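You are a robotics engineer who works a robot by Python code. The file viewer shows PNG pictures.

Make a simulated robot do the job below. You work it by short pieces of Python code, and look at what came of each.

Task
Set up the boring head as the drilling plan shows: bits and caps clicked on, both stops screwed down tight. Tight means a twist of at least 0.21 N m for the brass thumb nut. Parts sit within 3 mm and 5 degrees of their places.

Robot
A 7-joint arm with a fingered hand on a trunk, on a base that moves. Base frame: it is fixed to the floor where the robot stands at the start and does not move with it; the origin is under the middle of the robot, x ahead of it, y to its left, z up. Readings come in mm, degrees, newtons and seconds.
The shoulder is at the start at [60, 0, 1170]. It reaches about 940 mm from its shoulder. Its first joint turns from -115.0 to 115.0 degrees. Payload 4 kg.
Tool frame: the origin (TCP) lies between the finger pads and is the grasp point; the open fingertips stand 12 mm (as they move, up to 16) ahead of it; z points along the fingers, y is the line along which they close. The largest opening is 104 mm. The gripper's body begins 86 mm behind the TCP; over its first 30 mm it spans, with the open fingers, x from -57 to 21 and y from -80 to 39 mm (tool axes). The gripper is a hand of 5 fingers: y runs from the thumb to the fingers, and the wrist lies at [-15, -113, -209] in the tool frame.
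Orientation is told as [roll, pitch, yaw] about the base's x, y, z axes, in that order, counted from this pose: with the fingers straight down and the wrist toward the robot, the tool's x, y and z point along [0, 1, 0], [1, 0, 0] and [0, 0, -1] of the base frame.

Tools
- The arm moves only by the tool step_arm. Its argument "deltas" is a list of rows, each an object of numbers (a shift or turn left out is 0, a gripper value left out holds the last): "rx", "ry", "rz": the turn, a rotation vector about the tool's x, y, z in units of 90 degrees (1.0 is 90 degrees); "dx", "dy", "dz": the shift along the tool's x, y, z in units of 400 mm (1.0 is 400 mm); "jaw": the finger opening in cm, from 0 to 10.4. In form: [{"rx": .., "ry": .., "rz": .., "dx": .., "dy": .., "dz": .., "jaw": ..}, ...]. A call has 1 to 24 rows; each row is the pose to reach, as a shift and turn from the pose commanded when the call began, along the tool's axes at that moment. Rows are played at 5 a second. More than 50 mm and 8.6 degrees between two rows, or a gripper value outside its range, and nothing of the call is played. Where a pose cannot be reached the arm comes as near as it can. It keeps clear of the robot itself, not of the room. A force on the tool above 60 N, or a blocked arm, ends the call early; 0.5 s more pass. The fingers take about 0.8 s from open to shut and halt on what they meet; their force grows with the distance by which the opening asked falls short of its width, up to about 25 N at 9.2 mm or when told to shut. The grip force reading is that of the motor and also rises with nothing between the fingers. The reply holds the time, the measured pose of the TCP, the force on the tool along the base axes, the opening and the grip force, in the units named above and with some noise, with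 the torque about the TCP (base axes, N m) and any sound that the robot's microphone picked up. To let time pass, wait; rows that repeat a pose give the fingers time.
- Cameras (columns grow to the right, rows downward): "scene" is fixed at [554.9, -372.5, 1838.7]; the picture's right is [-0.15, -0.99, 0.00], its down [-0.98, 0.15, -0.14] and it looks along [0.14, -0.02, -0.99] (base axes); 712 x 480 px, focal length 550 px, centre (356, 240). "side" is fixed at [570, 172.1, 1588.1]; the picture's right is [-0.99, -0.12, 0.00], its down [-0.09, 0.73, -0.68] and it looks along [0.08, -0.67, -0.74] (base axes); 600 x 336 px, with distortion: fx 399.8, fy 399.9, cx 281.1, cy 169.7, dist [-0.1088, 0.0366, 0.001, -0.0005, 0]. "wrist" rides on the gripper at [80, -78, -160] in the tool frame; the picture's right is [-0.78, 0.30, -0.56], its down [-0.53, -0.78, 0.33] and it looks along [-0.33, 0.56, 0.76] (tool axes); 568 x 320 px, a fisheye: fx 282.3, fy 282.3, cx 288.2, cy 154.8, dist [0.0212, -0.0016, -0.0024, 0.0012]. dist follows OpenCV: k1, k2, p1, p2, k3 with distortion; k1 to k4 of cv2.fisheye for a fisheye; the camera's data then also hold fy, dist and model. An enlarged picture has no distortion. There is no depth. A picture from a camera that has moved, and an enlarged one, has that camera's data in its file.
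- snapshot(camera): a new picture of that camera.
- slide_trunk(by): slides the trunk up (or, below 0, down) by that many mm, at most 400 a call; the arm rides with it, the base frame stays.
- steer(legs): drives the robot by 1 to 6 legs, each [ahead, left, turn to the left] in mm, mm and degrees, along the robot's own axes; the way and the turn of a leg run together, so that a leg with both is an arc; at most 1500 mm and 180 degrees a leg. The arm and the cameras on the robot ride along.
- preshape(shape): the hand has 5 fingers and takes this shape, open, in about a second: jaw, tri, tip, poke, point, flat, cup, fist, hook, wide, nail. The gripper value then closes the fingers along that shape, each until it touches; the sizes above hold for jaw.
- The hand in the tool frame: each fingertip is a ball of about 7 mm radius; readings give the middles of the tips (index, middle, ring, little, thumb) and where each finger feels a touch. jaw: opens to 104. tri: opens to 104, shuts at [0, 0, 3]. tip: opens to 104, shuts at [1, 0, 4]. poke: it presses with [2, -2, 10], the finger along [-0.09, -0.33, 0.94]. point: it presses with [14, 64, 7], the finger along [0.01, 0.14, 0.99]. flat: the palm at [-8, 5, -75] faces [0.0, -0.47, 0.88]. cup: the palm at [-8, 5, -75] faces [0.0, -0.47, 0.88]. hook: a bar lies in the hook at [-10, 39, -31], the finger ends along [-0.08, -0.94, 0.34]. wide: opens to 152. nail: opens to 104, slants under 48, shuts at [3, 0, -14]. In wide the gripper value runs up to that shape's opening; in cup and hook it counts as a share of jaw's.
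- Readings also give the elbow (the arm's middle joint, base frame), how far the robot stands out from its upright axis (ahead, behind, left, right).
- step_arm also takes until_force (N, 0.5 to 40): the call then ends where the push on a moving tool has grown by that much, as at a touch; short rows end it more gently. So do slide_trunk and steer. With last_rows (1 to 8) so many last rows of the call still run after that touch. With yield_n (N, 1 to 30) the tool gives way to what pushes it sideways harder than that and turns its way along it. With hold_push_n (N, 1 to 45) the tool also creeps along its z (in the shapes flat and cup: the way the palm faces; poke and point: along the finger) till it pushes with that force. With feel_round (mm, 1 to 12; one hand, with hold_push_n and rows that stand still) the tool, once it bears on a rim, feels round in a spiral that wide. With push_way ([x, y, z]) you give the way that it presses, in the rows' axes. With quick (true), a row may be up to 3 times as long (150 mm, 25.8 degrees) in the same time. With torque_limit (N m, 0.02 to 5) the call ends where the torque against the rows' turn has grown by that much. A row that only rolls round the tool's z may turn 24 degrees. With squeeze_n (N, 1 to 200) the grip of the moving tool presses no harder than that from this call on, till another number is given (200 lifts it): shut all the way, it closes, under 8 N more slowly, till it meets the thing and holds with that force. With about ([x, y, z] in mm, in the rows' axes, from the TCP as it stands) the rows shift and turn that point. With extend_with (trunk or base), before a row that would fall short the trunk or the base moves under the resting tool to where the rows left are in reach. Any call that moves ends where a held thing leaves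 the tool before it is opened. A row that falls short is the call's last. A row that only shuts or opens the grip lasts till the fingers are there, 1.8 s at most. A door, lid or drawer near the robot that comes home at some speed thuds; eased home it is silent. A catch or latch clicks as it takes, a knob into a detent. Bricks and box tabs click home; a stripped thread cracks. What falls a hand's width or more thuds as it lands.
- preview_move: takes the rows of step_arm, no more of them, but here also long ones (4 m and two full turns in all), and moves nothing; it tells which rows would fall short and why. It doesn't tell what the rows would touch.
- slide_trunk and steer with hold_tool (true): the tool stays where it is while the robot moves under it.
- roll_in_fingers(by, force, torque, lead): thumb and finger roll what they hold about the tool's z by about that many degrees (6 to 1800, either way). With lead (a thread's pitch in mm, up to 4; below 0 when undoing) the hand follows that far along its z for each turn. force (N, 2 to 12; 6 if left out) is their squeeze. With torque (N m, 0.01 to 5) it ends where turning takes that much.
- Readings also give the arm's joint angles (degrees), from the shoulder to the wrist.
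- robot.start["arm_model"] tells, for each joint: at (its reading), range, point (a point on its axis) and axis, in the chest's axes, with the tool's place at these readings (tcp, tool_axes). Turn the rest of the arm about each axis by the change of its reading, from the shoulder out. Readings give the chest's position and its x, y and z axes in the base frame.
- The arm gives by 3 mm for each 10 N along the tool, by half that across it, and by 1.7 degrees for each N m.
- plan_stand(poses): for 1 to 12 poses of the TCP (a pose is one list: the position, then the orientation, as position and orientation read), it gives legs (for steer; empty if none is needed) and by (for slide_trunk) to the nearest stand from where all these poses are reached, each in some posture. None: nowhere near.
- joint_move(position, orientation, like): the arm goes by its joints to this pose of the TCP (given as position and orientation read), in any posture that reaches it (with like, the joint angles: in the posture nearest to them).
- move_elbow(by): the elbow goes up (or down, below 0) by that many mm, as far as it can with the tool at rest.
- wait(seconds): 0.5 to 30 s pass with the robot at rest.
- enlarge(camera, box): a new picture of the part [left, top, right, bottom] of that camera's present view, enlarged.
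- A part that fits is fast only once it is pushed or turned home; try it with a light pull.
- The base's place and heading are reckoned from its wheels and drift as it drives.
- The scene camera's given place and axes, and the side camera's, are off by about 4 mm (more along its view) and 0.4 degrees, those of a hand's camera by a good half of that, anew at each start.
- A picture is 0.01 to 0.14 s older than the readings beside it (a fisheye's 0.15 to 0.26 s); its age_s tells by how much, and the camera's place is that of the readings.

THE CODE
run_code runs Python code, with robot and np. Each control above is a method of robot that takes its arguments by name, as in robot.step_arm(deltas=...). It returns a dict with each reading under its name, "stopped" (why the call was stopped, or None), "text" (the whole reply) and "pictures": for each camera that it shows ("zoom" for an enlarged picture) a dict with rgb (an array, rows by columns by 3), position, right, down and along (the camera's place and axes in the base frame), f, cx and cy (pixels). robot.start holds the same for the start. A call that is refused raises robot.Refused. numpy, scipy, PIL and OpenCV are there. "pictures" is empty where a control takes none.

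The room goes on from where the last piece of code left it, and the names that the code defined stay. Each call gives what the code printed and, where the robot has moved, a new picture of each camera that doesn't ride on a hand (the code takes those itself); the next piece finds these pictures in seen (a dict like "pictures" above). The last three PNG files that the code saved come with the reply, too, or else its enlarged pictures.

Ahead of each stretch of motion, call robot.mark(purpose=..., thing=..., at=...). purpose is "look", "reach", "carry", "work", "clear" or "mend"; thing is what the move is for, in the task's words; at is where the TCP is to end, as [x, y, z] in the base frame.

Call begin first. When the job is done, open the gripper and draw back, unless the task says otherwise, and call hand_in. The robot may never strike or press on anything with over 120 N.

Request:
begin()

```text
The code runs in /workdir/runs/start0.
time: 0.0
position: [371.0, -304.7, 1181.3]
orientation: [0.0, 0.0, 0.0]
force: [-0.2, 0.6, -0.5]
torque: [0.02, 0.01, 0.01]
finger_gap: 103.3
grip_force: 0.1
shape: jaw
fingertips: [[5.7, 57.5, 2.7], [-11.8, 59.4, 4.5], [-27.8, 58.9, -0.2], [-43.1, 57.6, -18.0], [-0.2, -59.0, 2.8]]
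joint angles: [55.5, 8.0, -3.1, 103.1, 39.6, 54.7, -78.0]
elbow: [88.2, -38.7, 1515.6]
trunk travel left (down, up): [-750.0, 240.0]
robot x, y, heading: [-1.6, 0.2, 0.3]
stands out: [447.0, 276.0, 276.0, 371.0]
chest position: [0.1, 0.9, 1168.9]
chest axes: [[1.0, 0.0, -0.0006], [0.0, 1.0, 0.0002], [0.0006, -0.0002, 1.0]]
at 0 s; pictures: scene, side
```

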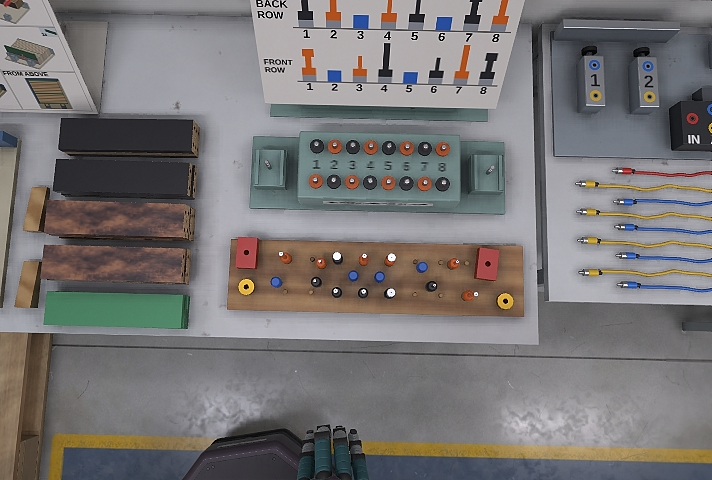

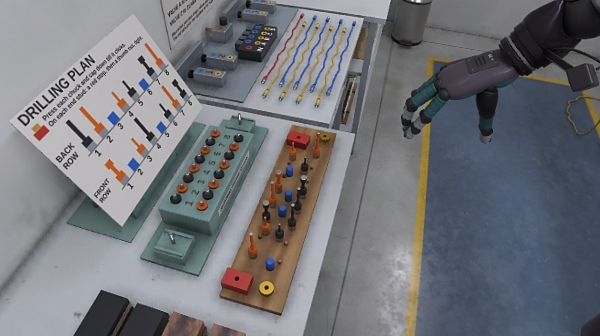

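```python
from PIL import Image
import pprint
print({k:v for k,v in robot.start.items() if k not in('pictures','text')})
for c,p in robot.start['pictures'].items():
    print(c,{k:v for k,v in p.items() if k!='rgb'})
a=robot.enlarge(camera='side',box=[0,0,220,230])
b=robot.enlarge(camera='scene',box=[240,0,540,130])
c=robot.enlarge(camera='scene',box=[230,110,520,230])
print(a['text'])
for n,x in zip('abc',(a,b,c)):
    print(x['pictures']['zoom']['rgb'].shape)
    Image.fromarray(x['pictures']['zoom']['rgb']).save(n+'.png')
```

```text
{'stopped': None, 'time': 0.0, 'position': [371.0, -304.7, 1181.3], 'orientation': [0.0, 0.0, 0.0], 'force': [-0.2, 0.6, -0.5], 'torque': [0.02, 0.01, 0.01], 'finger_gap': 103.3, 'grip_force': 0.1, 'shape': 'jaw', 'fingertips': [[5.7, 57.5, 2.7], [-11.8, 59.4, 4.5], [-27.8, 58.9, -0.2], [-43.1, 57.6, -18.0], [-0.2, -59.0, 2.8]], 'joint angles': [55.5, 8.0, -3.1, 103.1, 39.6, 54.7, -78.0], 'elbow': [88.2, -38.7, 1515.6], 'trunk travel left (down, up)': [-750.0, 240.0], 'robot x, y, heading': [-1.6, 0.2, 0.3], 'stands out': [447.0, 276.0, 276.0, 371.0], 'chest position': [0.1, 0.9, 1168.9], 'chest axes': [[1.0, 0.0, -0.0006], [0.0, 1.0, 0.0002], [0.0006, -0.0002, 1.0]], 'arm_model': {'at': [55.53, 8.01, -3.11, 103.09, 39.57, 54.66, -77.99], 'range': [[-112.0, 112.0], [-18.0, 155.0], [-147.0, 147.0], [2.0, 152.0], [-164.0, 164.0], [-115.0, 115.0], [-172.0, 172.0]], 'point': [[59.4, 0.2, -99.9], [59.3, 0.2, 0.1], [67.5, -11.8, 104.1], [86.7, -39.9, 346.8], [140.9, -129.3, 306.5], [256.0, -319.2, 221.0], [298.2, -319.2, 165.1]], 'axis': [[0.0006, -0.0002, -1.0], [0.8244, 0.566, 0.0004], [0.0783, -0.1146, 0.9903], [0.8537, 0.5208, -0.0072], [0.4838, -0.798, -0.3593], [0.7809, 0.2082, 0.589], [0.6022, -0.0002, -0.7983]], 'slides': [False, False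, False, False, False, False, False], 'tcp': [369.6, -304.2, 11.8], 'tool_axes': [[0.0, 1.0, -0.0002], [1.0, 0.0, 0.0005], [0.0005, -0.0002, -1.0]]}}
scene {'position': array([ 554.9, -372.5, 1838.7]), 'right': array([-0.1503, -0.9886,  0.    ]), 'down': array([-0.979 ,  0.1488, -0.1391]), 'along': array([ 0.1375, -0.0209, -0.9903]), 'f': 549.5, 'cx': 356.0, 'cy': 240.0, 'age_s': 0.073}
wrist {'position': array([ 294.2, -224.1, 1340.7]), 'right': array([ 0.2955, -0.776 ,  0.5572]), 'down': array([-0.7778, -0.5341, -0.3314]), 'along': array([ 0.5548, -0.3355, -0.7614]), 'f': 282.3, 'cx': 288.2, 'cy': 154.8, 'fy': 282.3, 'dist': array([ 0.0212, -0.0016, -0.0024,  0.0012]), 'model': 'fisheye', 'age_s': 0.197}
side {'position': array([ 570. ,  172.1, 1588.1]), 'right': array([-0.9926, -0.1214,  0.    ]), 'down': array([-0.0895,  0.7319, -0.6755]), 'along': array([ 0.082 , -0.6705, -0.7374]), 'f': 399.8, 'cx': 281.1, 'cy': 169.7, 'fy': 399.9, 'dist': array([-0.1088,  0.0366,  0.001 , -0.0005,  0.    ]), 'model': 'radial', 'age_s': 0.077}
1.36 times; it has an f, cx and cy of its own
(332, 600, 3)
(480, 712, 3)
(480, 712, 3)
at 0 s; pictures: a.png, b.png, c.png
```

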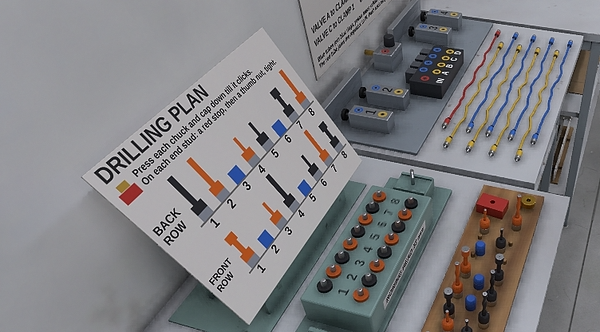

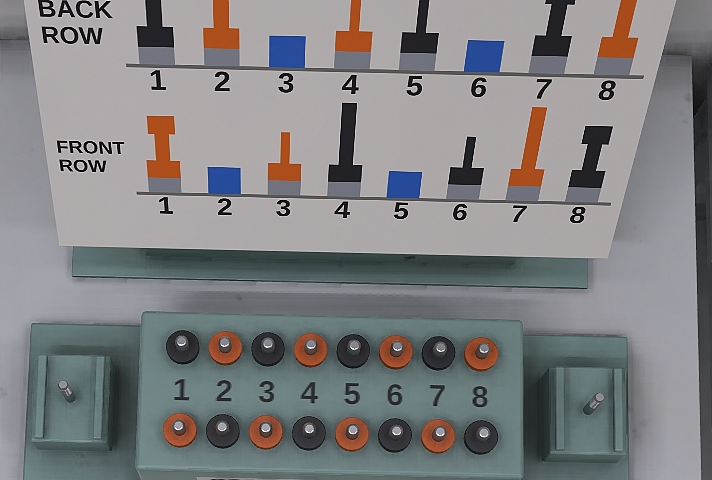

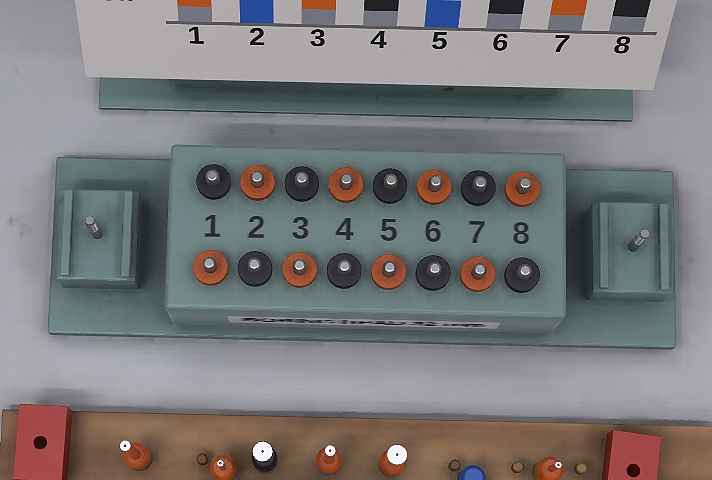

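```python
def zoom(cam,box,name):
    r=robot.enlarge(camera=cam,box=box)
    p=r['pictures']['zoom']
    Image.fromarray(p['rgb']).save(name+'.png')
    print(name,r['text'],{k:v for k,v in p.items() if k!='rgb'})
    return p
Z={}
Z['plan']=zoom('side',[0,15,210,133],'a')
Z['plan2']=zoom('side',[40,50,210,210],'b')
Z['tray']=zoom('scene',[220,225,535,325],'c')
```

```text
a 2.59 times; it has an f, cx and cy of its own {'position': array([ 570. ,  172.1, 1588.1]), 'right': array([-0.9926, -0.1214,  0.    ]), 'down': array([-0.0895,  0.7319, -0.6755]), 'along': array([ 0.082 , -0.6705, -0.7374]), 'f': 1036.9, 'cx': 780.1, 'cy': 427.4, 'age_s': 0.077}
b 1.98 times; it has an f, cx and cy of its own {'position': array([ 570. ,  172.1, 1588.1]), 'right': array([-0.9926, -0.1214,  0.    ]), 'down': array([-0.0895,  0.7319, -0.6755]), 'along': array([ 0.082 , -0.6705, -0.7374]), 'f': 793.6, 'cx': 621.2, 'cy': 249.0, 'age_s': 0.077}
c 2.26 times; it has an f, cx and cy of its own {'position': array([ 554.9, -372.5, 1838.7]), 'right': array([-0.1503, -0.9886,  0.    ]), 'down': array([-0.979 ,  0.1488, -0.1391]), 'along': array([ 0.1375, -0.0209, -0.9903]), 'f': 1242.0, 'cx': 307.4, 'cy': 160.9, 'age_s': 0.073}
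at 0 s; pictures: a.png, b.png, c.png
```

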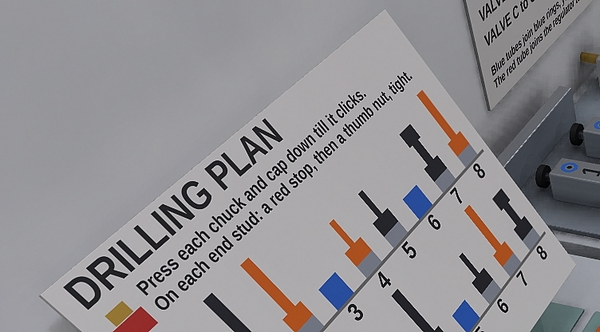

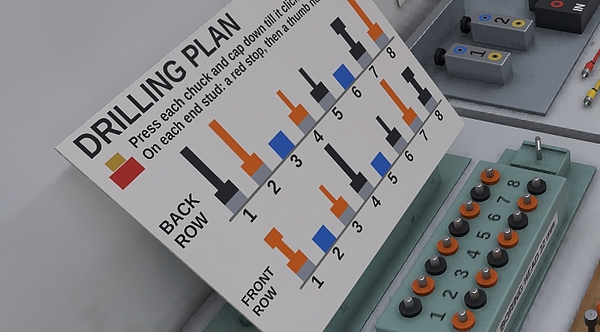

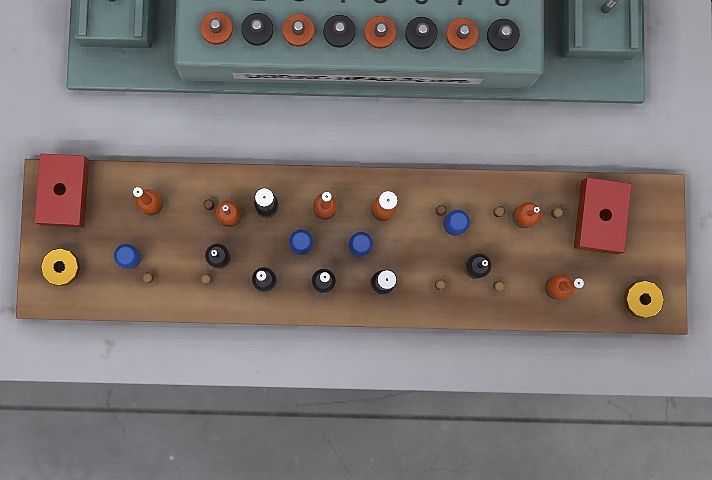

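```python
Z['t1']=zoom('scene',[225,230,345,311],'a')
Z['t2']=zoom('scene',[315,235,435,316],'b')
Z['t3']=zoom('scene',[410,238,530,319],'c')
```

```text
a 5.93 times; it has an f, cx and cy of its own {'position': array([ 554.9, -372.5, 1838.7]), 'right': array([-0.1503, -0.9886,  0.    ]), 'down': array([-0.979 ,  0.1488, -0.1391]), 'along': array([ 0.1375, -0.0209, -0.9903]), 'f': 3256.3, 'cx': 776.7, 'cy': 59.3, 'age_s': 0.073}
b 5.93 times; it has an f, cx and cy of its own {'position': array([ 554.9, -372.5, 1838.7]), 'right': array([-0.1503, -0.9886,  0.    ]), 'down': array([-0.979 ,  0.1488, -0.1391]), 'along': array([ 0.1375, -0.0209, -0.9903]), 'f': 3256.3, 'cx': 243.4, 'cy': 29.6, 'age_s': 0.073}
c 5.93 times; it has an f, cx and cy of its own {'position': array([ 554.9, -372.5, 1838.7]), 'right': array([-0.1503, -0.9886,  0.    ]), 'down': array([-0.979 ,  0.1488, -0.1391]), 'along': array([ 0.1375, -0.0209, -0.9903]), 'f': 3256.3, 'cx': -319.6, 'cy': 11.9, 'age_s': 0.073}
at 0 s; pictures: a.png, b.png, c.png
```

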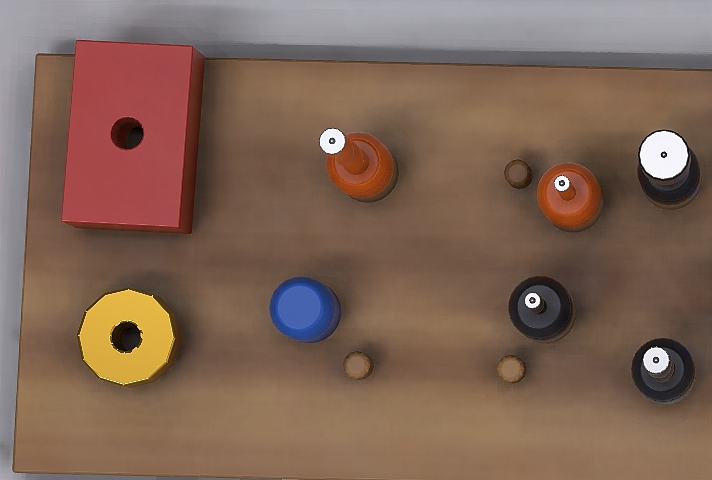

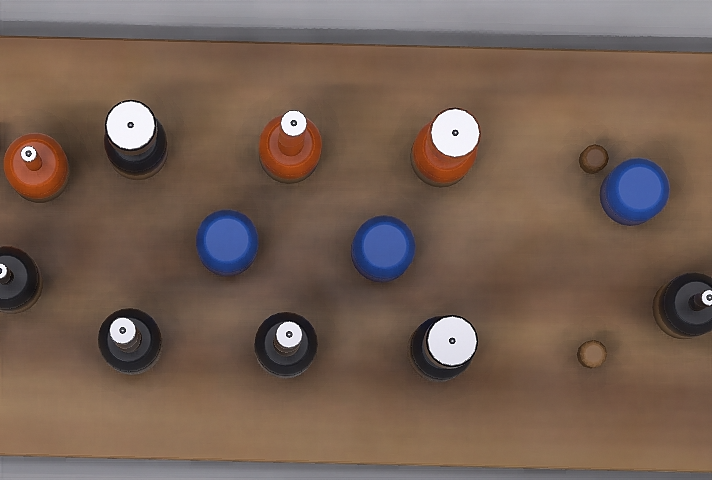

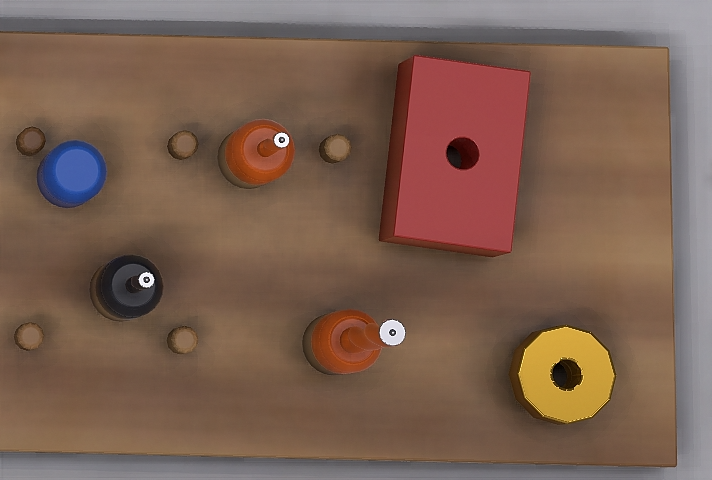

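```python
Z['s1']=zoom('side',[205,235,325,315],'a')
Z['s2']=zoom('side',[220,175,340,250],'b')
Z['s3']=zoom('side',[240,120,360,195],'c')
```

```text
a 4.03 times; it has an f, cx and cy of its own {'position': array([ 570. ,  172.1, 1588.1]), 'right': array([-0.9926, -0.1214,  0.    ]), 'down': array([-0.0895,  0.7319, -0.6755]), 'along': array([ 0.082 , -0.6705, -0.7374]), 'f': 1612.0, 'cx': 366.0, 'cy': -263.9, 'age_s': 0.077}
b 4.40 times; it has an f, cx and cy of its own {'position': array([ 570. ,  172.1, 1588.1]), 'right': array([-0.9926, -0.1214,  0.    ]), 'down': array([-0.0895,  0.7319, -0.6755]), 'along': array([ 0.082 , -0.6705, -0.7374]), 'f': 1759.3, 'cx': 304.8, 'cy': -23.6, 'age_s': 0.077}
c 4.40 times; it has an f, cx and cy of its own {'position': array([ 570. ,  172.1, 1588.1]), 'right': array([-0.9926, -0.1214,  0.    ]), 'down': array([-0.0895,  0.7319, -0.6755]), 'along': array([ 0.082 , -0.6705, -0.7374]), 'f': 1759.3, 'cx': 216.0, 'cy': 220.3, 'age_s': 0.077}
at 0 s; pictures: a.png, b.png, c.png
```

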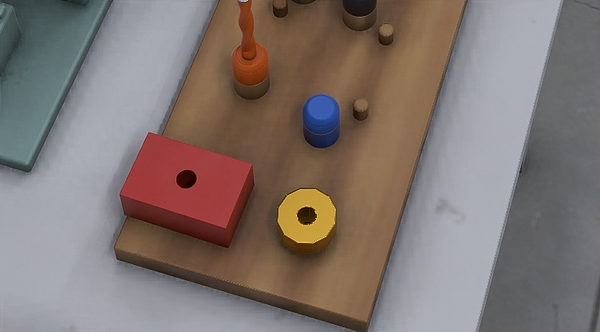

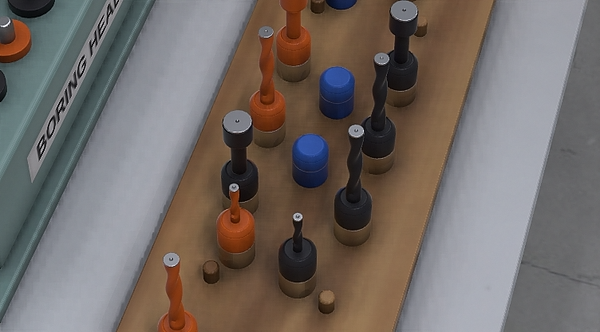

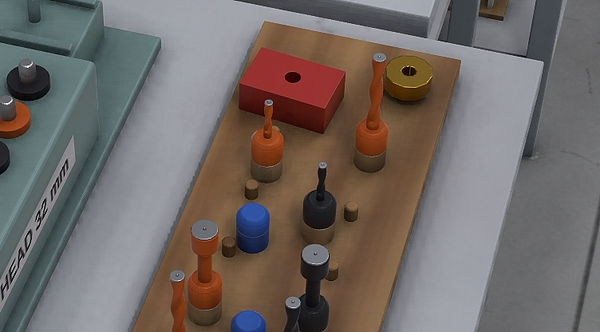

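```python
Z['h1']=zoom('scene',[245,120,365,201],'a')
Z['h2']=zoom('scene',[335,125,455,206],'b')
Z['h3']=zoom('scene',[400,130,520,211],'c')
```

```text
a 5.93 times; it has an f, cx and cy of its own {'position': array([ 554.9, -372.5, 1838.7]), 'right': array([-0.1503, -0.9886,  0.    ]), 'down': array([-0.979 ,  0.1488, -0.1391]), 'along': array([ 0.1375, -0.0209, -0.9903]), 'f': 3256.3, 'cx': 658.2, 'cy': 711.1, 'age_s': 0.073}
b 5.93 times; it has an f, cx and cy of its own {'position': array([ 554.9, -372.5, 1838.7]), 'right': array([-0.1503, -0.9886,  0.    ]), 'down': array([-0.979 ,  0.1488, -0.1391]), 'along': array([ 0.1375, -0.0209, -0.9903]), 'f': 3256.3, 'cx': 124.9, 'cy': 681.5, 'age_s': 0.073}
c 5.93 times; it has an f, cx and cy of its own {'position': array([ 554.9, -372.5, 1838.7]), 'right': array([-0.1503, -0.9886,  0.    ]), 'down': array([-0.979 ,  0.1488, -0.1391]), 'along': array([ 0.1375, -0.0209, -0.9903]), 'f': 3256.3, 'cx': -260.3, 'cy': 651.9, 'age_s': 0.073}
at 0 s; pictures: a.png, b.png, c.png
```

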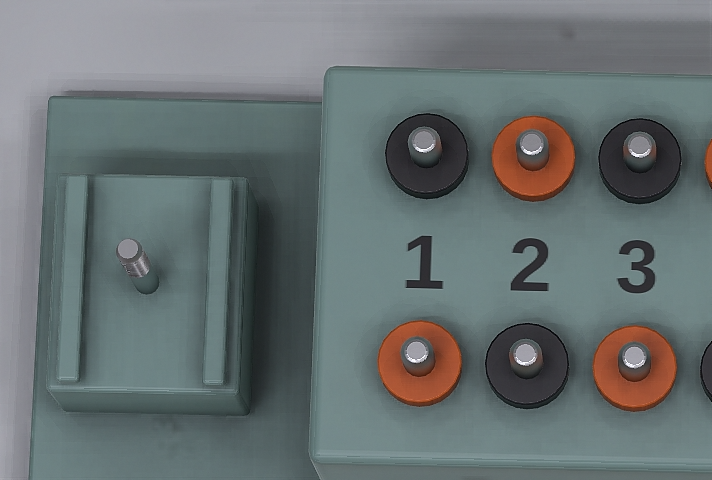

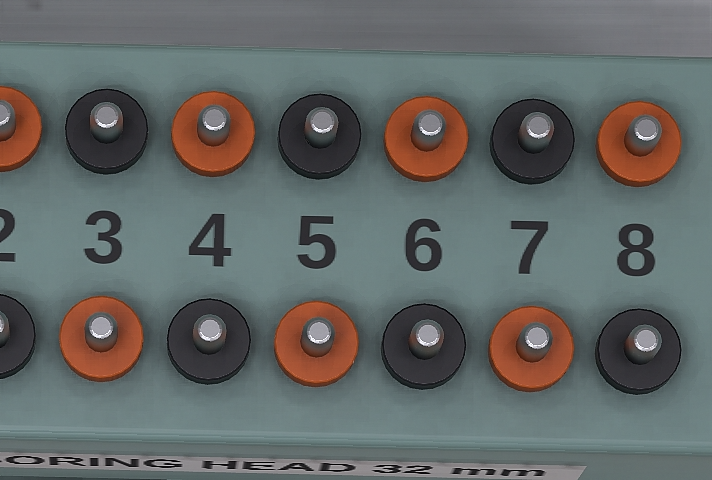

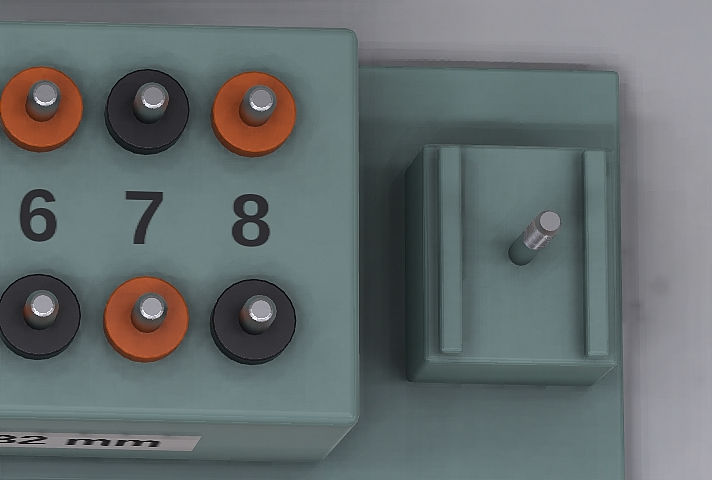

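```python
Z['hs1']=zoom('side',[130,215,240,280],'a')
Z['hs2']=zoom('side',[150,155,260,220],'b')
Z['hs3']=zoom('side',[180,105,290,170],'c')
```

```text
a 4.94 times; it has an f, cx and cy of its own {'position': array([ 570. ,  172.1, 1588.1]), 'right': array([-0.9926, -0.1214,  0.    ]), 'down': array([-0.0895,  0.7319, -0.6755]), 'along': array([ 0.082 , -0.6705, -0.7374]), 'f': 1973.2, 'cx': 782.6, 'cy': -224.1, 'age_s': 0.077}
b 5.05 times; it has an f, cx and cy of its own {'position': array([ 570. ,  172.1, 1588.1]), 'right': array([-0.9926, -0.1214,  0.    ]), 'down': array([-0.0895,  0.7319, -0.6755]), 'along': array([ 0.082 , -0.6705, -0.7374]), 'f': 2017.3, 'cx': 688.1, 'cy': 75.0, 'age_s': 0.077}
c 5.06 times; it has an f, cx and cy of its own {'position': array([ 570. ,  172.1, 1588.1]), 'right': array([-0.9926, -0.1214,  0.    ]), 'down': array([-0.0895,  0.7319, -0.6755]), 'along': array([ 0.082 , -0.6705, -0.7374]), 'f': 2022.9, 'cx': 535.6, 'cy': 330.5, 'age_s': 0.077}
at 0 s; pictures: a.png, b.png, c.png
```

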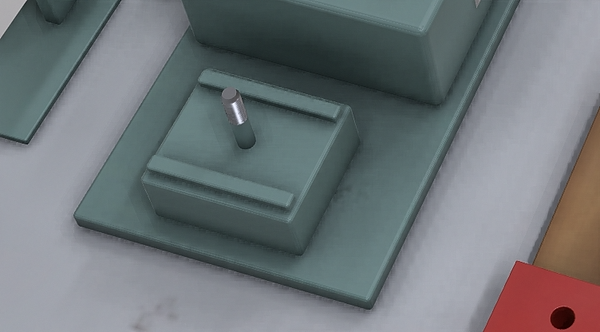

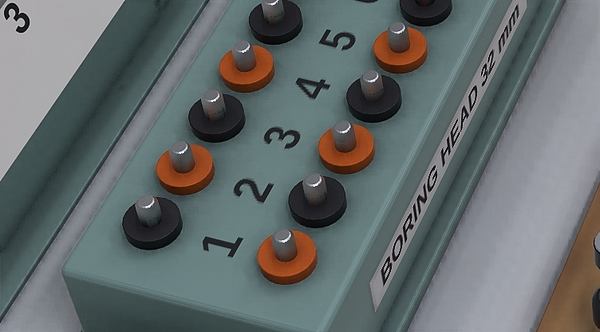

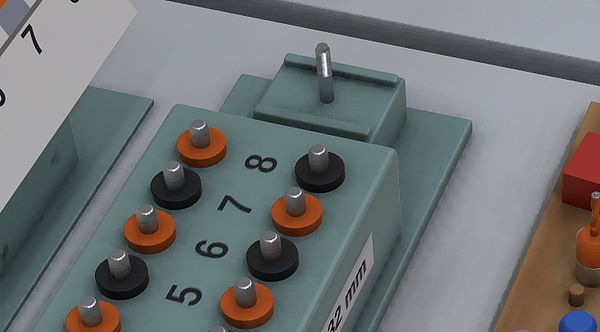

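```python
np.set_printoptions(precision=1,suppress=True,linewidth=150)
def ray(p,u,v):
    d=p['right']*(u-p['cx'])/p['f']+p['down']*(v-p['cy'])/p['f']+p['along']
    return np.array(p['position'],float),d/np.linalg.norm(d)
def tri(*obs):
    A=np.zeros((3,3));b=np.zeros(3);rs=[]
    for p,u,v in obs:
        o,d=ray(Z[p] if isinstance(p,str) else p,u,v);M=np.eye(3)-np.outer(d,d);A+=M;b+=M@o;rs.append((o,M))
    x=np.linalg.solve(A,b)
    return x,[round(float(np.linalg.norm(M@(x-o))),1) for o,M in rs]
def onz(p,u,v,z):
    o,d=ray(Z[p] if isinstance(p,str) else p,u,v);return o+d*(z-o[2])/d[2]
OBS={
'B1':[('h1',424,139),('hs2',147,203)],'B2':[('h1',532,142),('hs2',179,148)],'B3':[('h1',639,145),('hs2',211,96)],'B4':[('h2',214,118),('hs2',242,47)],
'B5':[('h2',322,121),('hs3',118,255)],'B6':[('h2',430,123),('hs3',146,210)],'B7':[('h2',538,126),('hs3',173,167)],'B8':[('h2',646,129),('hs3',198,126)],
'F1':[('h1',417,350),('hs2',282,235)],'F2':[('h1',525,352),('hs2',313,180)],'F3':[('h1',634,355),('hs2',343,127)],'F4':[('h2',210,328),('hs2',371,76)],
'F5':[('h2',318,331),('hs3',244,283)],'F6':[('h2',427,334),('hs3',269,237)],'F7':[('h2',536,336),('hs3',294,192)],'F8':[('h2',645,339),('hs3',317,150)],
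'SL':[('h1',129,250),('hs1',230,94)],'SLb':[('h1',146,283),('hs1',246,142)],'SR':[('h3',548,221),('hs3',322,47)],'SRb':[('h3',521,254),('hs3',327,98)],
'stopL':[('t1',127,133),('s1',186,179)],'nutL':[('t1',126,337),('s1',306,215)],'stopR':[('t3',462,153),('s3',292,77)],'nutR':[('t3',567,374),('s3',409,71)],
'OL1':[('t1',332,141),('s2',171,259)],'OS1':[('t1',562,183),('s2',234,187)],'KS1':[('t1',532,300),('s2',298,216)],'KW1':[('t2',130,125),('s2',237,121)],
'KL1':[('t2',122,330),('s2',356,130)],'OL2':[('t2',293,123),('s2',266,32)],'KL2':[('t2',289,334),('s2',381,58)],'KW2':[('t2',452,341),('s3',315,254)],
'OW':[('t2',455,132),('s3',204,230)],'OS2':[('t3',282,140),('s3',269,102)],'KS2':[('t3',146,280),('s3',322,165)],'OL3':[('t3',392,332),('s3',379,57)],
'C1':[('t1',301,308),('s1',321,107)],'C2':[('t2',226,240),('s2',310,145)],'C3':[('t2',384,246),('s2',337,77)],'C4':[('t3',75,171),('s3',253,213)],
'trayFL':[('t1',13,471),('s1',367,324)],'trayBR':[('t3',668,47),('s3',264,22)],'trayFR':[('t3',677,466),('s3',461,59)],
}
P0={}
for k,o in OBS.items():
    x,e=tri(*o);P0[k]=x;print(k,x,e)
```

```text
B1 [ 868.9 -348.8  900.6] [2.7, 2.7]
B2 [ 863.4 -380.4  901.3] [3.2, 3.2]
B3 [ 857.5 -411.8  902.1] [3.3, 3.3]
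B4 [ 851.8 -443.6  902. ] [3.3, 3.3]
B5 [ 846.  -475.3  902.2] [3.3, 3.3]
B6 [ 840.6 -507.   902.1] [3.2, 3.2]
B7 [ 835.  -538.7  902. ] [3.3, 3.3]
B8 [ 829.6 -570.4  901.5] [3.6, 3.6]
F1 [ 805.2 -337.7  901.9] [3.0, 3.0]
F2 [ 799.6 -369.2  902. ] [2.9, 2.9]
F3 [ 793.8 -400.9  902.2] [2.8, 2.8]
F4 [ 788.2 -432.7  902.4] [2.9, 2.9]
F5 [ 782.5 -464.   902.9] [3.1, 3.1]
F6 [ 777.1 -495.6  902.6] [3.3, 3.3]
F7 [ 771.5 -527.2  903.2] [3.2, 3.2]
F8 [ 766.1 -558.9  902.7] [3.4, 3.4]
SL [ 852.1 -255.9  889.2] [3.1, 3.1]
SLb [ 852.3 -255.3  852.8] [3.3, 3.3]
SR [ 782.4 -651.1  891.7] [3.5, 3.5]
SRb [ 782.2 -651.6  855.3] [3.9, 3.9]
stopL [ 702.3 -193.2  848.4] [2.5, 2.5]
nutL [ 640.9 -184.2  842.8] [2.5, 2.5]
stopR [ 616.8 -622.1  851. ] [3.4, 3.4]
nutR [ 545.8 -642.8  845.2] [3.1, 3.1]
OL1 [ 681.9 -262.4  911.9] [2.5, 2.5]
OS1 [ 663.  -324.6  884.8] [2.5, 2.5]
KS1 [ 630.1 -311.1  885.3] [2.3, 2.3]
KW1 [ 665.6 -355.5  897.2] [2.7, 2.7]
KL1 [ 606.  -345.1  912.9] [2.4, 2.4]
OL2 [ 657.4 -402.   912.3] [2.6, 2.6]
KL2 [ 598.  -391.7  912.7] [2.6, 2.6]
KW2 [ 589.7 -438.1  897.7] [2.7, 2.7]
OW [ 649.5 -448.6  896.8] [2.8, 2.8]
OS2 [ 626.  -561.6  886.1] [3.0, 3.0]
KS2 [ 591.6 -515.2  885.6] [3.0, 3.0]
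OL3 [ 565.5 -577.4  913.5] [2.8, 2.8]
C1 [ 641.  -239.4  851.4] [2.5, 2.5]
C2 [ 631.8 -378.4  852.9] [2.8, 2.8]
C3 [ 622.8 -425.4  852.9] [2.8, 2.8]
C4 [ 628.5 -504.4  852.9] [3.0, 3.0]
trayFL [ 606.  -141.2  824.4] [1.8, 1.8]
trayBR [ 641.3 -698.   827.1] [3.4, 3.4]
trayFR [ 513.  -675.1  829.7] [3.1, 3.1]
at 0 s; pictures: none, as the robot has not moved
```

```python
Z['hand_s']=zoom('side',[380,20,600,160],'a')
Z['hand_c']=zoom('scene',[270,400,390,480],'b')
w=robot.snapshot(camera='wrist')['pictures']['wrist']
Image.fromarray(w['rgb']).resize((1136,640),Image.LANCZOS).save('c.png')
S0=robot.start['pictures']
import cv2
def und(p,u,v):
    K=np.array([[p['f'],0,p['cx']],[0,p.get('fy',p['f']),p['cy']],[0,0,1]])
    if p.get('model')=='fisheye':
        x=cv2.fisheye.undistortPoints(np.array([[[u,v]]],float),K,np.array(p['dist'],float))[0,0]
    elif p.get('model')=='radial':
        x=cv2.undistortPoints(np.array([[[u,v]]],float),K,np.array(p['dist'],float))[0,0]
    else: x=np.array([(u-p['cx'])/p['f'],(v-p['cy'])/p['f']])
    return x
def ray(p,u,v):
    x=und(p,u,v)
    d=p['right']*x[0]+p['down']*x[1]+p['along']
    return np.array(p['position'],float),d/np.linalg.norm(d)
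print('board BL',tri((S0['scene'],265,103),(S0['side'],122,226)))
print('board BR',tri((S0['scene'],497,108),(S0['side'],201,104)))
print('table FR',tri((S0['scene'],538,345),(S0['side'],355,133)))
for uv in [(60,333),(300,339),(538,345)]: print(onz(S0['scene'],*uv,815))
```

```text
a 2.19 times; it has an f, cx and cy of its own {'position': array([ 570. ,  172.1, 1588.1]), 'right': array([-1. , -0.1,  0. ]), 'down': array([-0.1,  0.7, -0.7]), 'along': array([ 0.1, -0.7, -0.7]), 'f': 875.9, 'cx': -157.0, 'cy': 353.4, 'age_s': 0.077}
b 5.93 times; it has an f, cx and cy of its own {'position': array([ 554.9, -372.5, 1838.7]), 'right': array([-0.2, -1. ,  0. ]), 'down': array([-1. ,  0.1, -0.1]), 'along': array([ 0.1, -0. , -1. ]), 'f': 3260.3, 'cx': 510.3, 'cy': -944.0, 'age_s': 0.073}
board BL (array([ 966.1, -265.8,  880.5]), [3.4, 3.4])
board BR (array([ 892.5, -678.9,  892.9]), [7.1, 7.1])
table FR (array([ 459.2, -692.9,  820.5]), [3.7, 3.7])
[608.2 169.5 815. ]
[ 531.1 -265.   815. ]
[ 454.9 -694.5  815. ]
at 0 s; pictures: a.png, b.png, c.png
```

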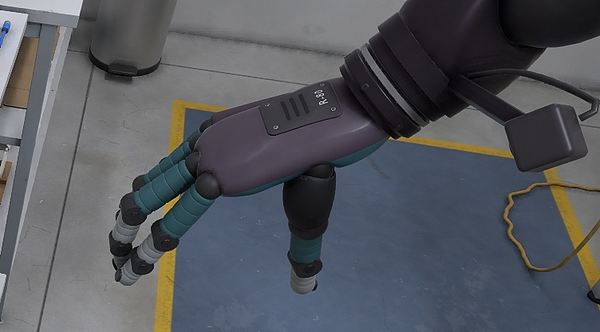

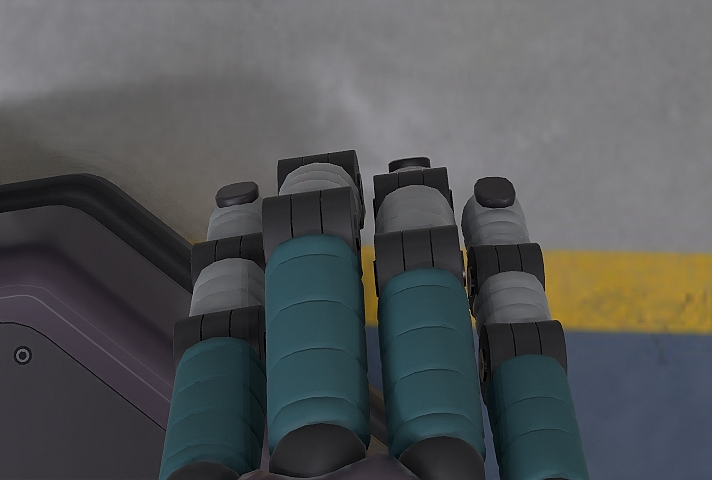

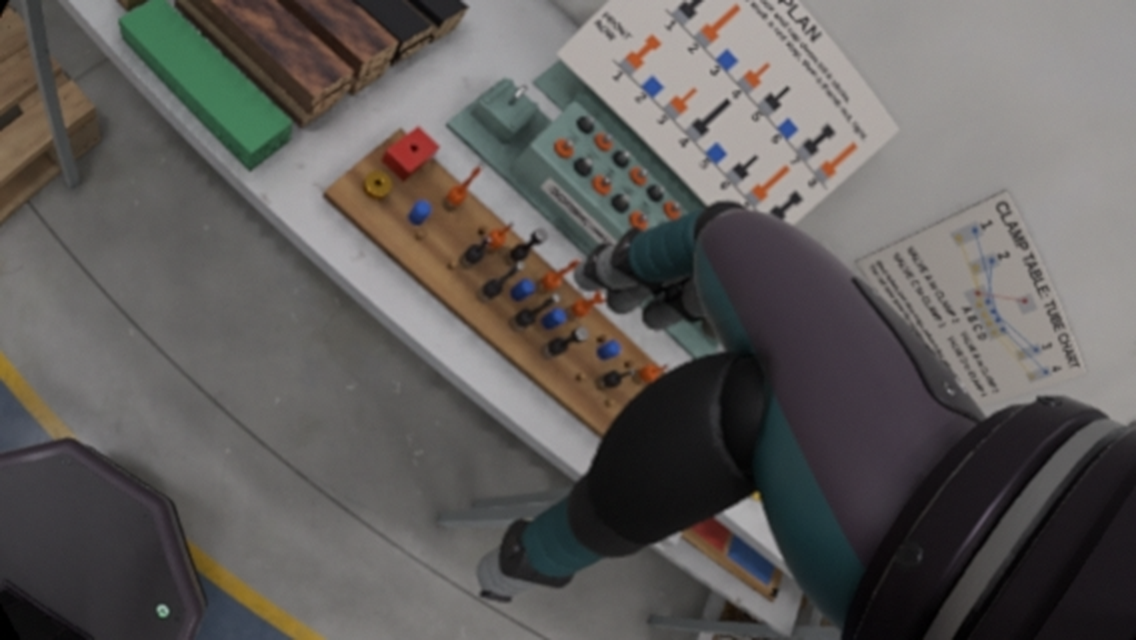

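```python
np.set_printoptions(precision=2,suppress=True,linewidth=150)
def zoom(cam,box,name,up=1):
    r=robot.enlarge(camera=cam,box=[float(b) for b in box])
    p=r['pictures']['zoom']
    im=Image.fromarray(p['rgb'])
    if up!=1: im=im.resize((im.width*up,im.height*up),Image.BICUBIC)
    if name: im.save(name+'.png')
    return p
Z['w1']=zoom('wrist',[235,35,345,115],'a',2)
Z['w2']=zoom('wrist',[170,58,280,138],'b',2)
Z['w3']=zoom('wrist',[225,110,335,200],'c',2)
for k in ['w1','w2','w3']: print({a:b for a,b in Z[k].items() if a!='rgb'})
```

```text
{'position': array([ 294.2, -224.1, 1340.7]), 'right': array([ 0.3 , -0.78,  0.56]), 'down': array([-0.78, -0.53, -0.33]), 'along': array([ 0.55, -0.34, -0.76]), 'f': 1357.1, 'cx': 274.3, 'cy': 689.8, 'age_s': 0.197}
{'position': array([ 294.2, -224.1, 1340.7]), 'right': array([ 0.3 , -0.78,  0.56]), 'down': array([-0.78, -0.53, -0.33]), 'along': array([ 0.55, -0.34, -0.76]), 'f': 1313.3, 'cx': 606.3, 'cy': 571.1, 'age_s': 0.197}
{'position': array([ 294.2, -224.1, 1340.7]), 'right': array([ 0.3 , -0.78,  0.56]), 'down': array([-0.78, -0.53, -0.33]), 'along': array([ 0.55, -0.34, -0.76]), 'f': 1427.8, 'cx': 327.2, 'cy': 282.8, 'age_s': 0.197}
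at 0 s; pictures: a.png, b.png, c.png
```

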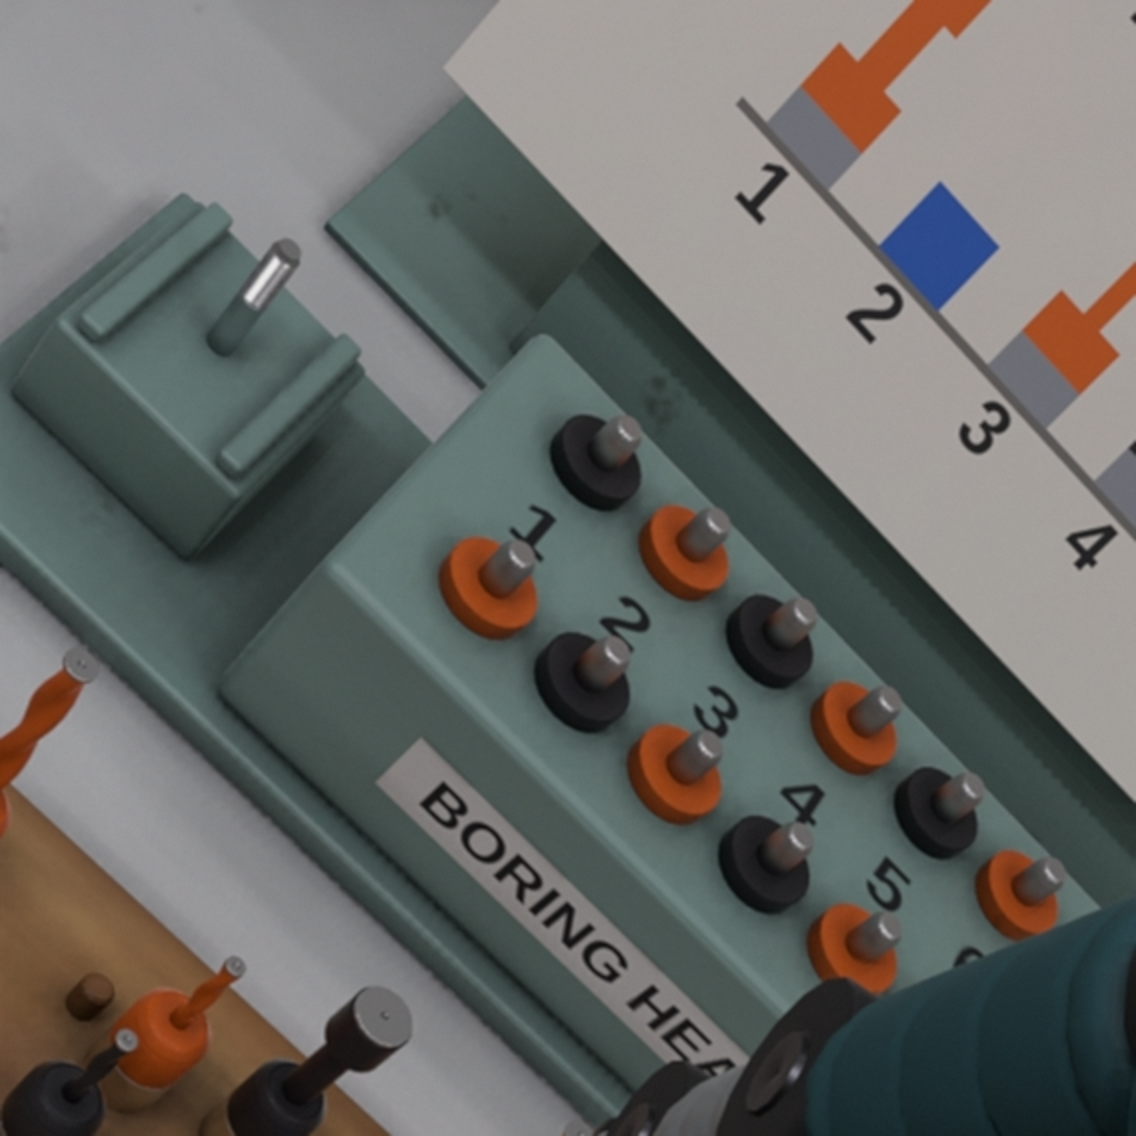

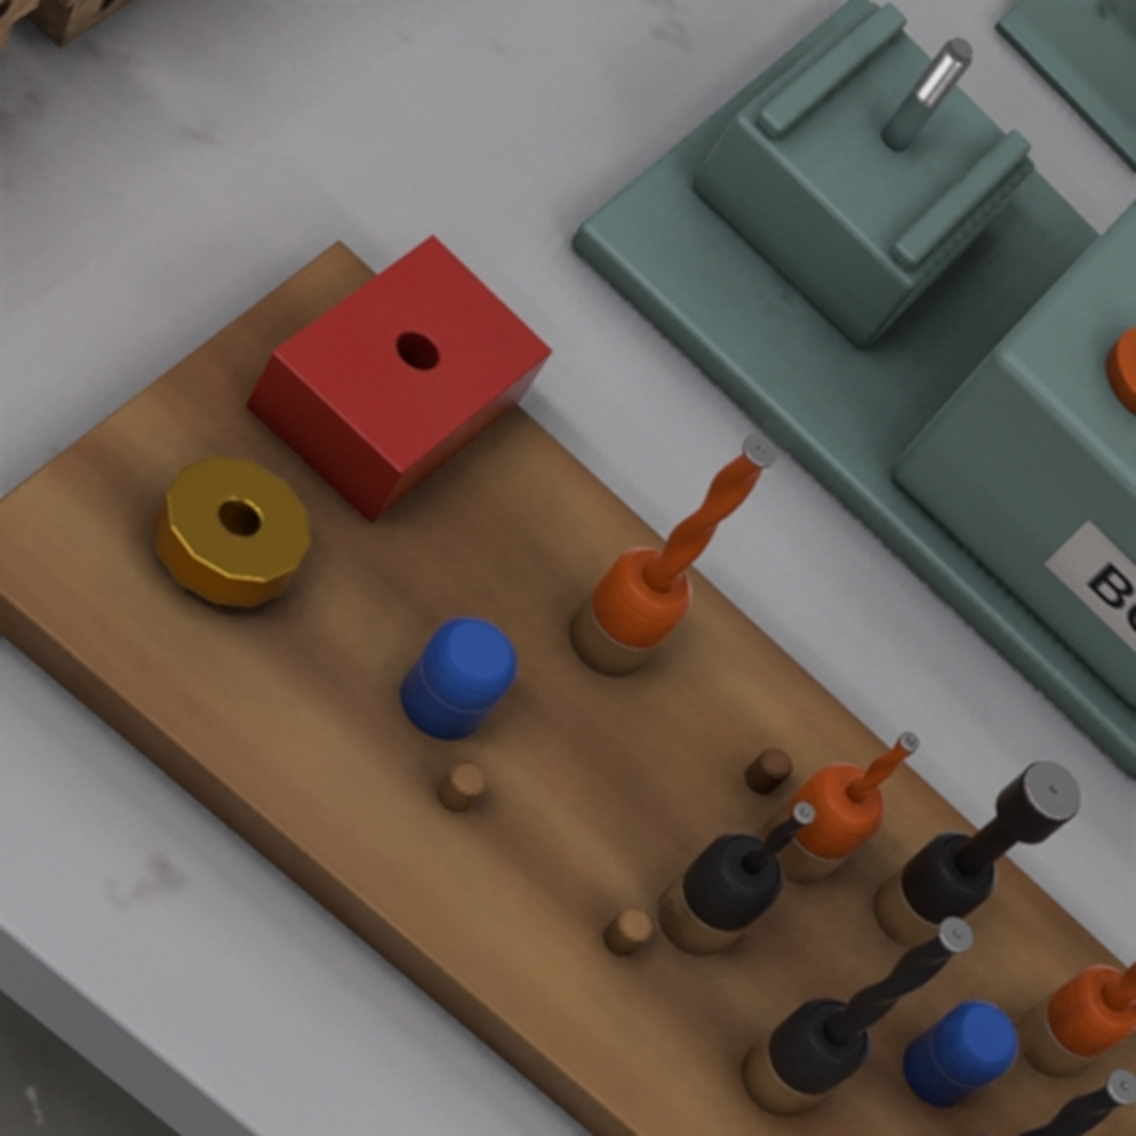

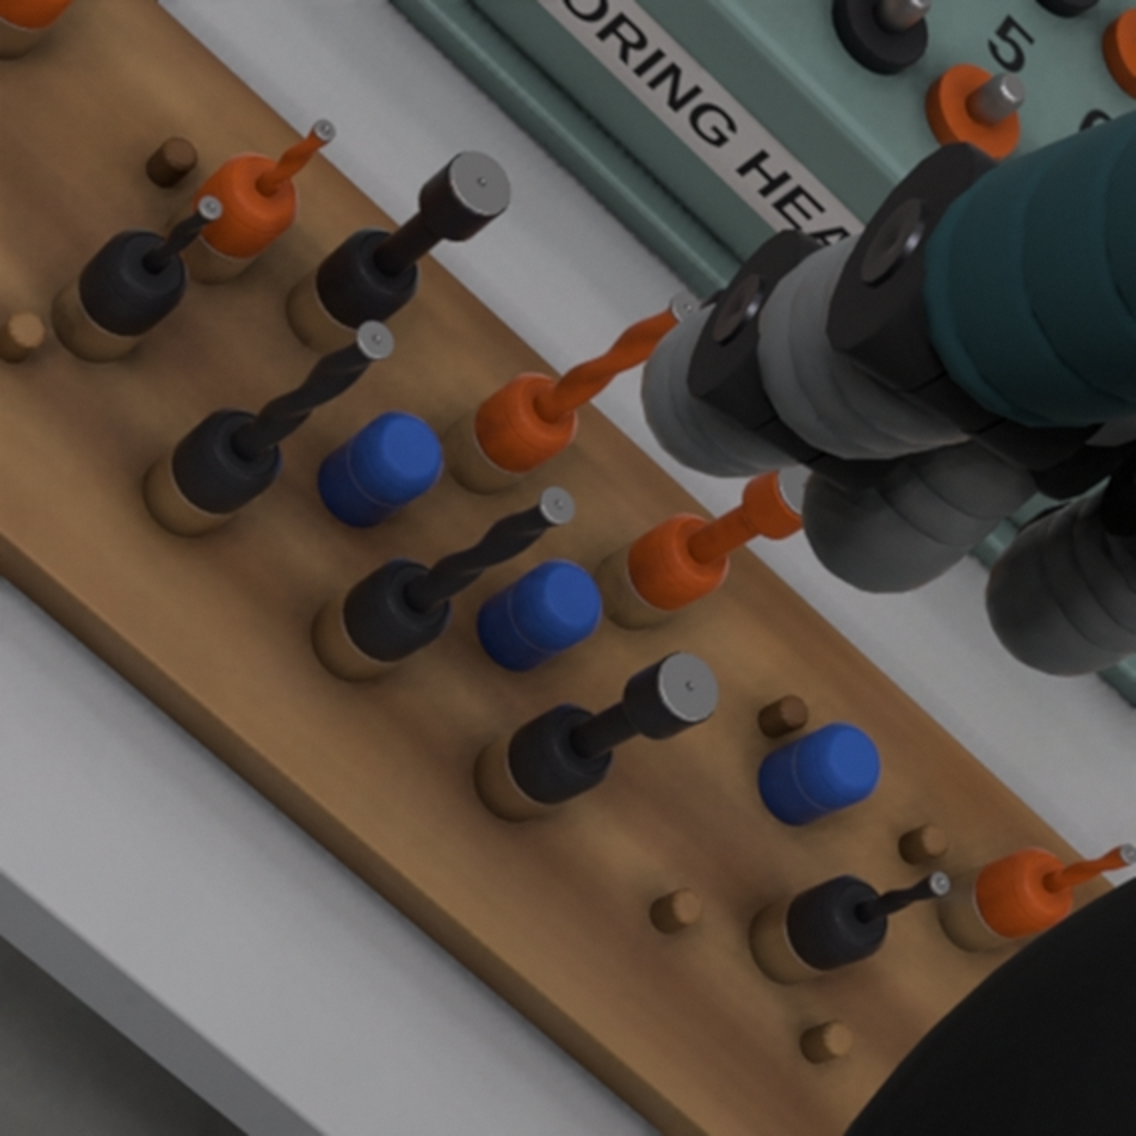

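```python
from scipy.optimize import least_squares
from scipy.spatial.transform import Rotation as Rot
WO={'w1':dict(SL=(287,252),B1=(627,430),B2=(714,521),B3=(801,611),B4=(886,699),B5=(967,786),B6=(1048,871),F1=(519,555),F2=(613,650),F3=(706,745),F4=(797,837),F5=(886,926),OL1=(80,664),OS1=(235,967),KS1=(126,1041),KW1=(384,1015)),
'w2':dict(SL=(958,50),stopL=(418,351),nutL=(240,516),OL1=(759,451),OS1=(909,742),KS1=(803,812),KW1=(1052,789),KL1=(955,935),KL2=(1121,1086)),
'w3':dict(OS1=(324,130),KS1=(209,208),KW1=(481,182),KL1=(376,340),KL2=(557,505),KW2=(689,686),KS2=(940,883),OS2=(1128,853))}
OB={k:list(v) for k,v in OBS.items() if not k.startswith('tray')}
for z,d in WO.items():
    for k,(u,v) in d.items(): OB[k].append((z,u/2-0.25,v/2-0.25))
def camof(z): return 'wrist' if z[0]=='w' else ('side' if z.startswith(('s','hs')) else 'scene')
def proj(p,X,c=None):
    R=np.array([p['right'],p['down'],p['along']],float);o=np.array(p['position'],float)
    if c is not None:
        R=R@Rot.from_rotvec(np.radians(c[3:6])).as_matrix().T;o=o+c[:3]
    q=(np.asarray(X,float)-o)@R.T
    return np.stack([p['cx']+p['f']*q[...,0]/q[...,2],p['cy']+p['f']*q[...,1]/q[...,2]],-1)
free=[k for k in OB if k[0] not in 'BF']
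def unpack(x):
    C={'scene':x[0:6],'side':x[6:12],'wrist':x[12:18]}
    h=x[18:23];a=np.radians(h[3]);e1=np.array([np.cos(a),np.sin(a),0]);e2=np.array([-np.sin(a),np.cos(a),0])
    P={}
    for i in range(8):
        P['B%d'%(i+1)]=h[:3]+e1*h[4]/2+e2*32*(3.5-i);P['F%d'%(i+1)]=h[:3]-e1*h[4]/2+e2*32*(3.5-i)
    for i,k in enumerate(free): P[k]=x[23+3*i:26+3*i]
    return C,h,P
groups=[['OL1','OL2','OL3','KL1','KL2'],['OS1','OS2','KS1','KS2'],['KW1','KW2','OW'],['C1','C2','C3','C4'],['SL','SR'],['stopL','stopR'],['nutL','nutR']]
def res(x):
    C,h,P=unpack(x);r=[]
    for k,o in OB.items():
        s=2.5 if k[0]=='C' or k in('SLb','SRb') else (0.6 if k[:2] in('OL','OS','OW','KL','KS','KW') else 1.0)
        for z,u,v in o: r+=list((proj(Z[z],P[k],C[camof(z)])-[u,v])/s)
    for c,(a,b) in dict(scene=(3,.3),side=(3,.3),wrist=(1.8,.25)).items(): r+=list(C[c][:3]/a)+list(C[c][3:]/b)
    for g in groups:
        zz=np.array([P[k][2] for k in g]);r+=list((zz-zz.mean())/0.1)
    return np.array(r)
x0=np.r_[np.zeros(18),817,-454,902,-10,64,np.concatenate([P0[k] for k in free])]
sol=least_squares(res,x0);C1_,H,P=unpack(sol.x)
print(np.sqrt(np.mean(sol.fun**2)),C1_,H)
a=np.radians(H[3]);e1=np.array([np.cos(a),np.sin(a),0]);e2=np.array([-np.sin(a),np.cos(a),0])
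for k in free: d=P[k]-H[:3];print(k,P[k],'head frame',np.array([d@e1,d@e2,d[2]]))
```

```text
0.42388047270940776 {'scene': array([ 1.52,  1.87,  1.42,  0.03, -0.24,  0.34]), 'side': array([ 0.82, -1.04, -0.42, -0.04,  0.1 ,  0.08]), 'wrist': array([-0.85, -0.3 , -0.36, -0.01, -0.13, -0.31])} [ 819.03 -449.97  907.66   -9.76   64.05]
SL [ 852.41 -252.63  896.31] head frame [ -0.54 200.14 -11.35]
SLb [ 852.69 -252.12  859.85] head frame [ -0.35 200.69 -47.82]
SR [ 785.31 -646.79  896.32] head frame [   0.12 -199.68  -11.34]
SRb [ 784.93 -647.01  860.72] head frame [  -0.22 -199.96  -46.95]
stopL [ 703.6  -191.04  855.75] head frame [-157.64  235.63  -51.92]
nutL [ 642.65 -182.36  850.2 ] head frame [-219.17  233.85  -57.46]
stopR [ 620.35 -618.51  855.75] head frame [-167.25 -199.77  -51.91]
nutR [ 550.   -639.29  850.19] head frame [-233.06 -232.17  -57.47]
OL1 [ 683.63 -259.86  917.67] head frame [-165.65  164.41   10.01]
OS1 [ 665.2  -321.81  890.68] head frame [-173.33  100.24  -16.98]
KS1 [ 632.4  -308.57  890.68] head frame [-207.89  107.73  -16.98]
KW1 [ 667.91 -352.63  902.87] head frame [-165.43   70.33   -4.79]
KL1 [ 608.59 -342.58  917.67] head frame [-225.59   70.18   10.  ]
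OL2 [ 659.85 -398.9   917.65] head frame [-165.53   23.36    9.99]
KL2 [ 600.72 -388.9   917.63] head frame [-225.5    23.19    9.97]
KW2 [ 592.75 -435.29  902.85] head frame [-225.5   -23.87   -4.82]
OW [ 652.17 -445.29  902.82] head frame [-165.24  -23.67   -4.85]
OS2 [ 629.42 -558.23  890.7 ] head frame [-168.52 -138.82  -16.96]
KS2 [ 594.8  -512.16  890.69] head frame [-210.45  -99.28  -16.97]
OL3 [ 569.19 -574.33  917.66] head frame [-225.15 -164.9    10.  ]
C1 [ 642.87 -237.1   858.25] head frame [-209.68  179.94  -49.42]
C2 [ 634.35 -375.58  858.25] head frame [-194.62   42.03  -49.42]
C3 [ 625.63 -422.47  858.25] head frame [-195.27   -5.67  -49.42]
C4 [ 631.67 -501.07  858.25] head frame [-175.99  -82.11  -49.42]
at 0 s; pictures: none, as the robot has not moved
```

```python
from PIL import ImageDraw
def corr(z):
    p=dict(Z[z]);c=C1_[camof(z)]
    R=np.array([p['right'],p['down'],p['along']],float)@Rot.from_rotvec(np.radians(c[3:6])).as_matrix().T
    p['right'],p['down'],p['along']=R;p['position']=np.array(p['position'])+c[:3];return p
def circ(c,r,n=48):
    t=np.linspace(0,2*np.pi,n+1);return np.array(c)+np.stack([r*np.cos(t),r*np.sin(t),0*t],-1)
def overlay(p,curves,name,up=2,crop=None):
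    im=Image.fromarray(p['rgb']);im=im.resize((im.width*up,im.height*up),Image.BICUBIC);d=ImageDraw.Draw(im)
    for cv in curves:
        uv=(proj(p,cv)+0.5)*up-0.5;d.line([tuple(q) for q in uv],fill=(0,255,0),width=1)
    if crop: im=im.crop([c*up for c in crop])
    im.save(name+'.png')
def toH(X): d=np.asarray(X)-H[:3];return np.array([d@e1,d@e2,d[2]])
print('trayFL',toH(tri((corr('t1'),13,471),(corr('s1'),367,324))[0]))
print('trayBR',toH(tri((corr('t3'),668,47),(corr('s3'),264,22))[0]))
print('trayFR',toH(tri((corr('t3'),677,466),(corr('s3'),461,59))[0]))
print('trayBL',toH(tri((corr('t1'),37,54),(corr('s1'),114,249),(corr('w2'),170,120))[0]))
zt=H[2]-75
cs=[]
for k in ['KL1','KS1','KW1','KL2','OS1','OL1']:
    for dz,r in [(0,9.5),(14,9.5),(28,9.5),(33,7)]: cs.append(circ([*P[k][:2],zt+dz],r))
for k in ['C2','C3','C1']:
    for dz,r in [(0,9.5),(13,9.5),(25.6,7)]: cs.append(circ([*P[k][:2],zt+dz],r))
cs+= [circ([*P['nutL'][:2],zt+dz],15) for dz in (0,17.5)]
overlay(corr('s2'),cs,'a',4,[190,90,420,310])
overlay(corr('w2'),cs,'b',3,[60,200,460,568])
cs=[]
for k in ['F1','F2','B1','B2']:
    for dz,r in [(0,3.5),(-13,5),(-13,12.5),(-19,12.5)]: cs.append(circ(P[k]+[0,0,dz],r))
overlay(corr('hs2'),cs,'c',4,[100,120,370,310])
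```

```text
trayFL [-260.69  269.96  -76.21]
trayBR [-130.01 -269.88  -75.48]
trayFR [-259.74 -269.69  -73.35]
trayBL [-130.77  269.94  -74.83]
at 0 s; pictures: a.png, b.png, c.png
```

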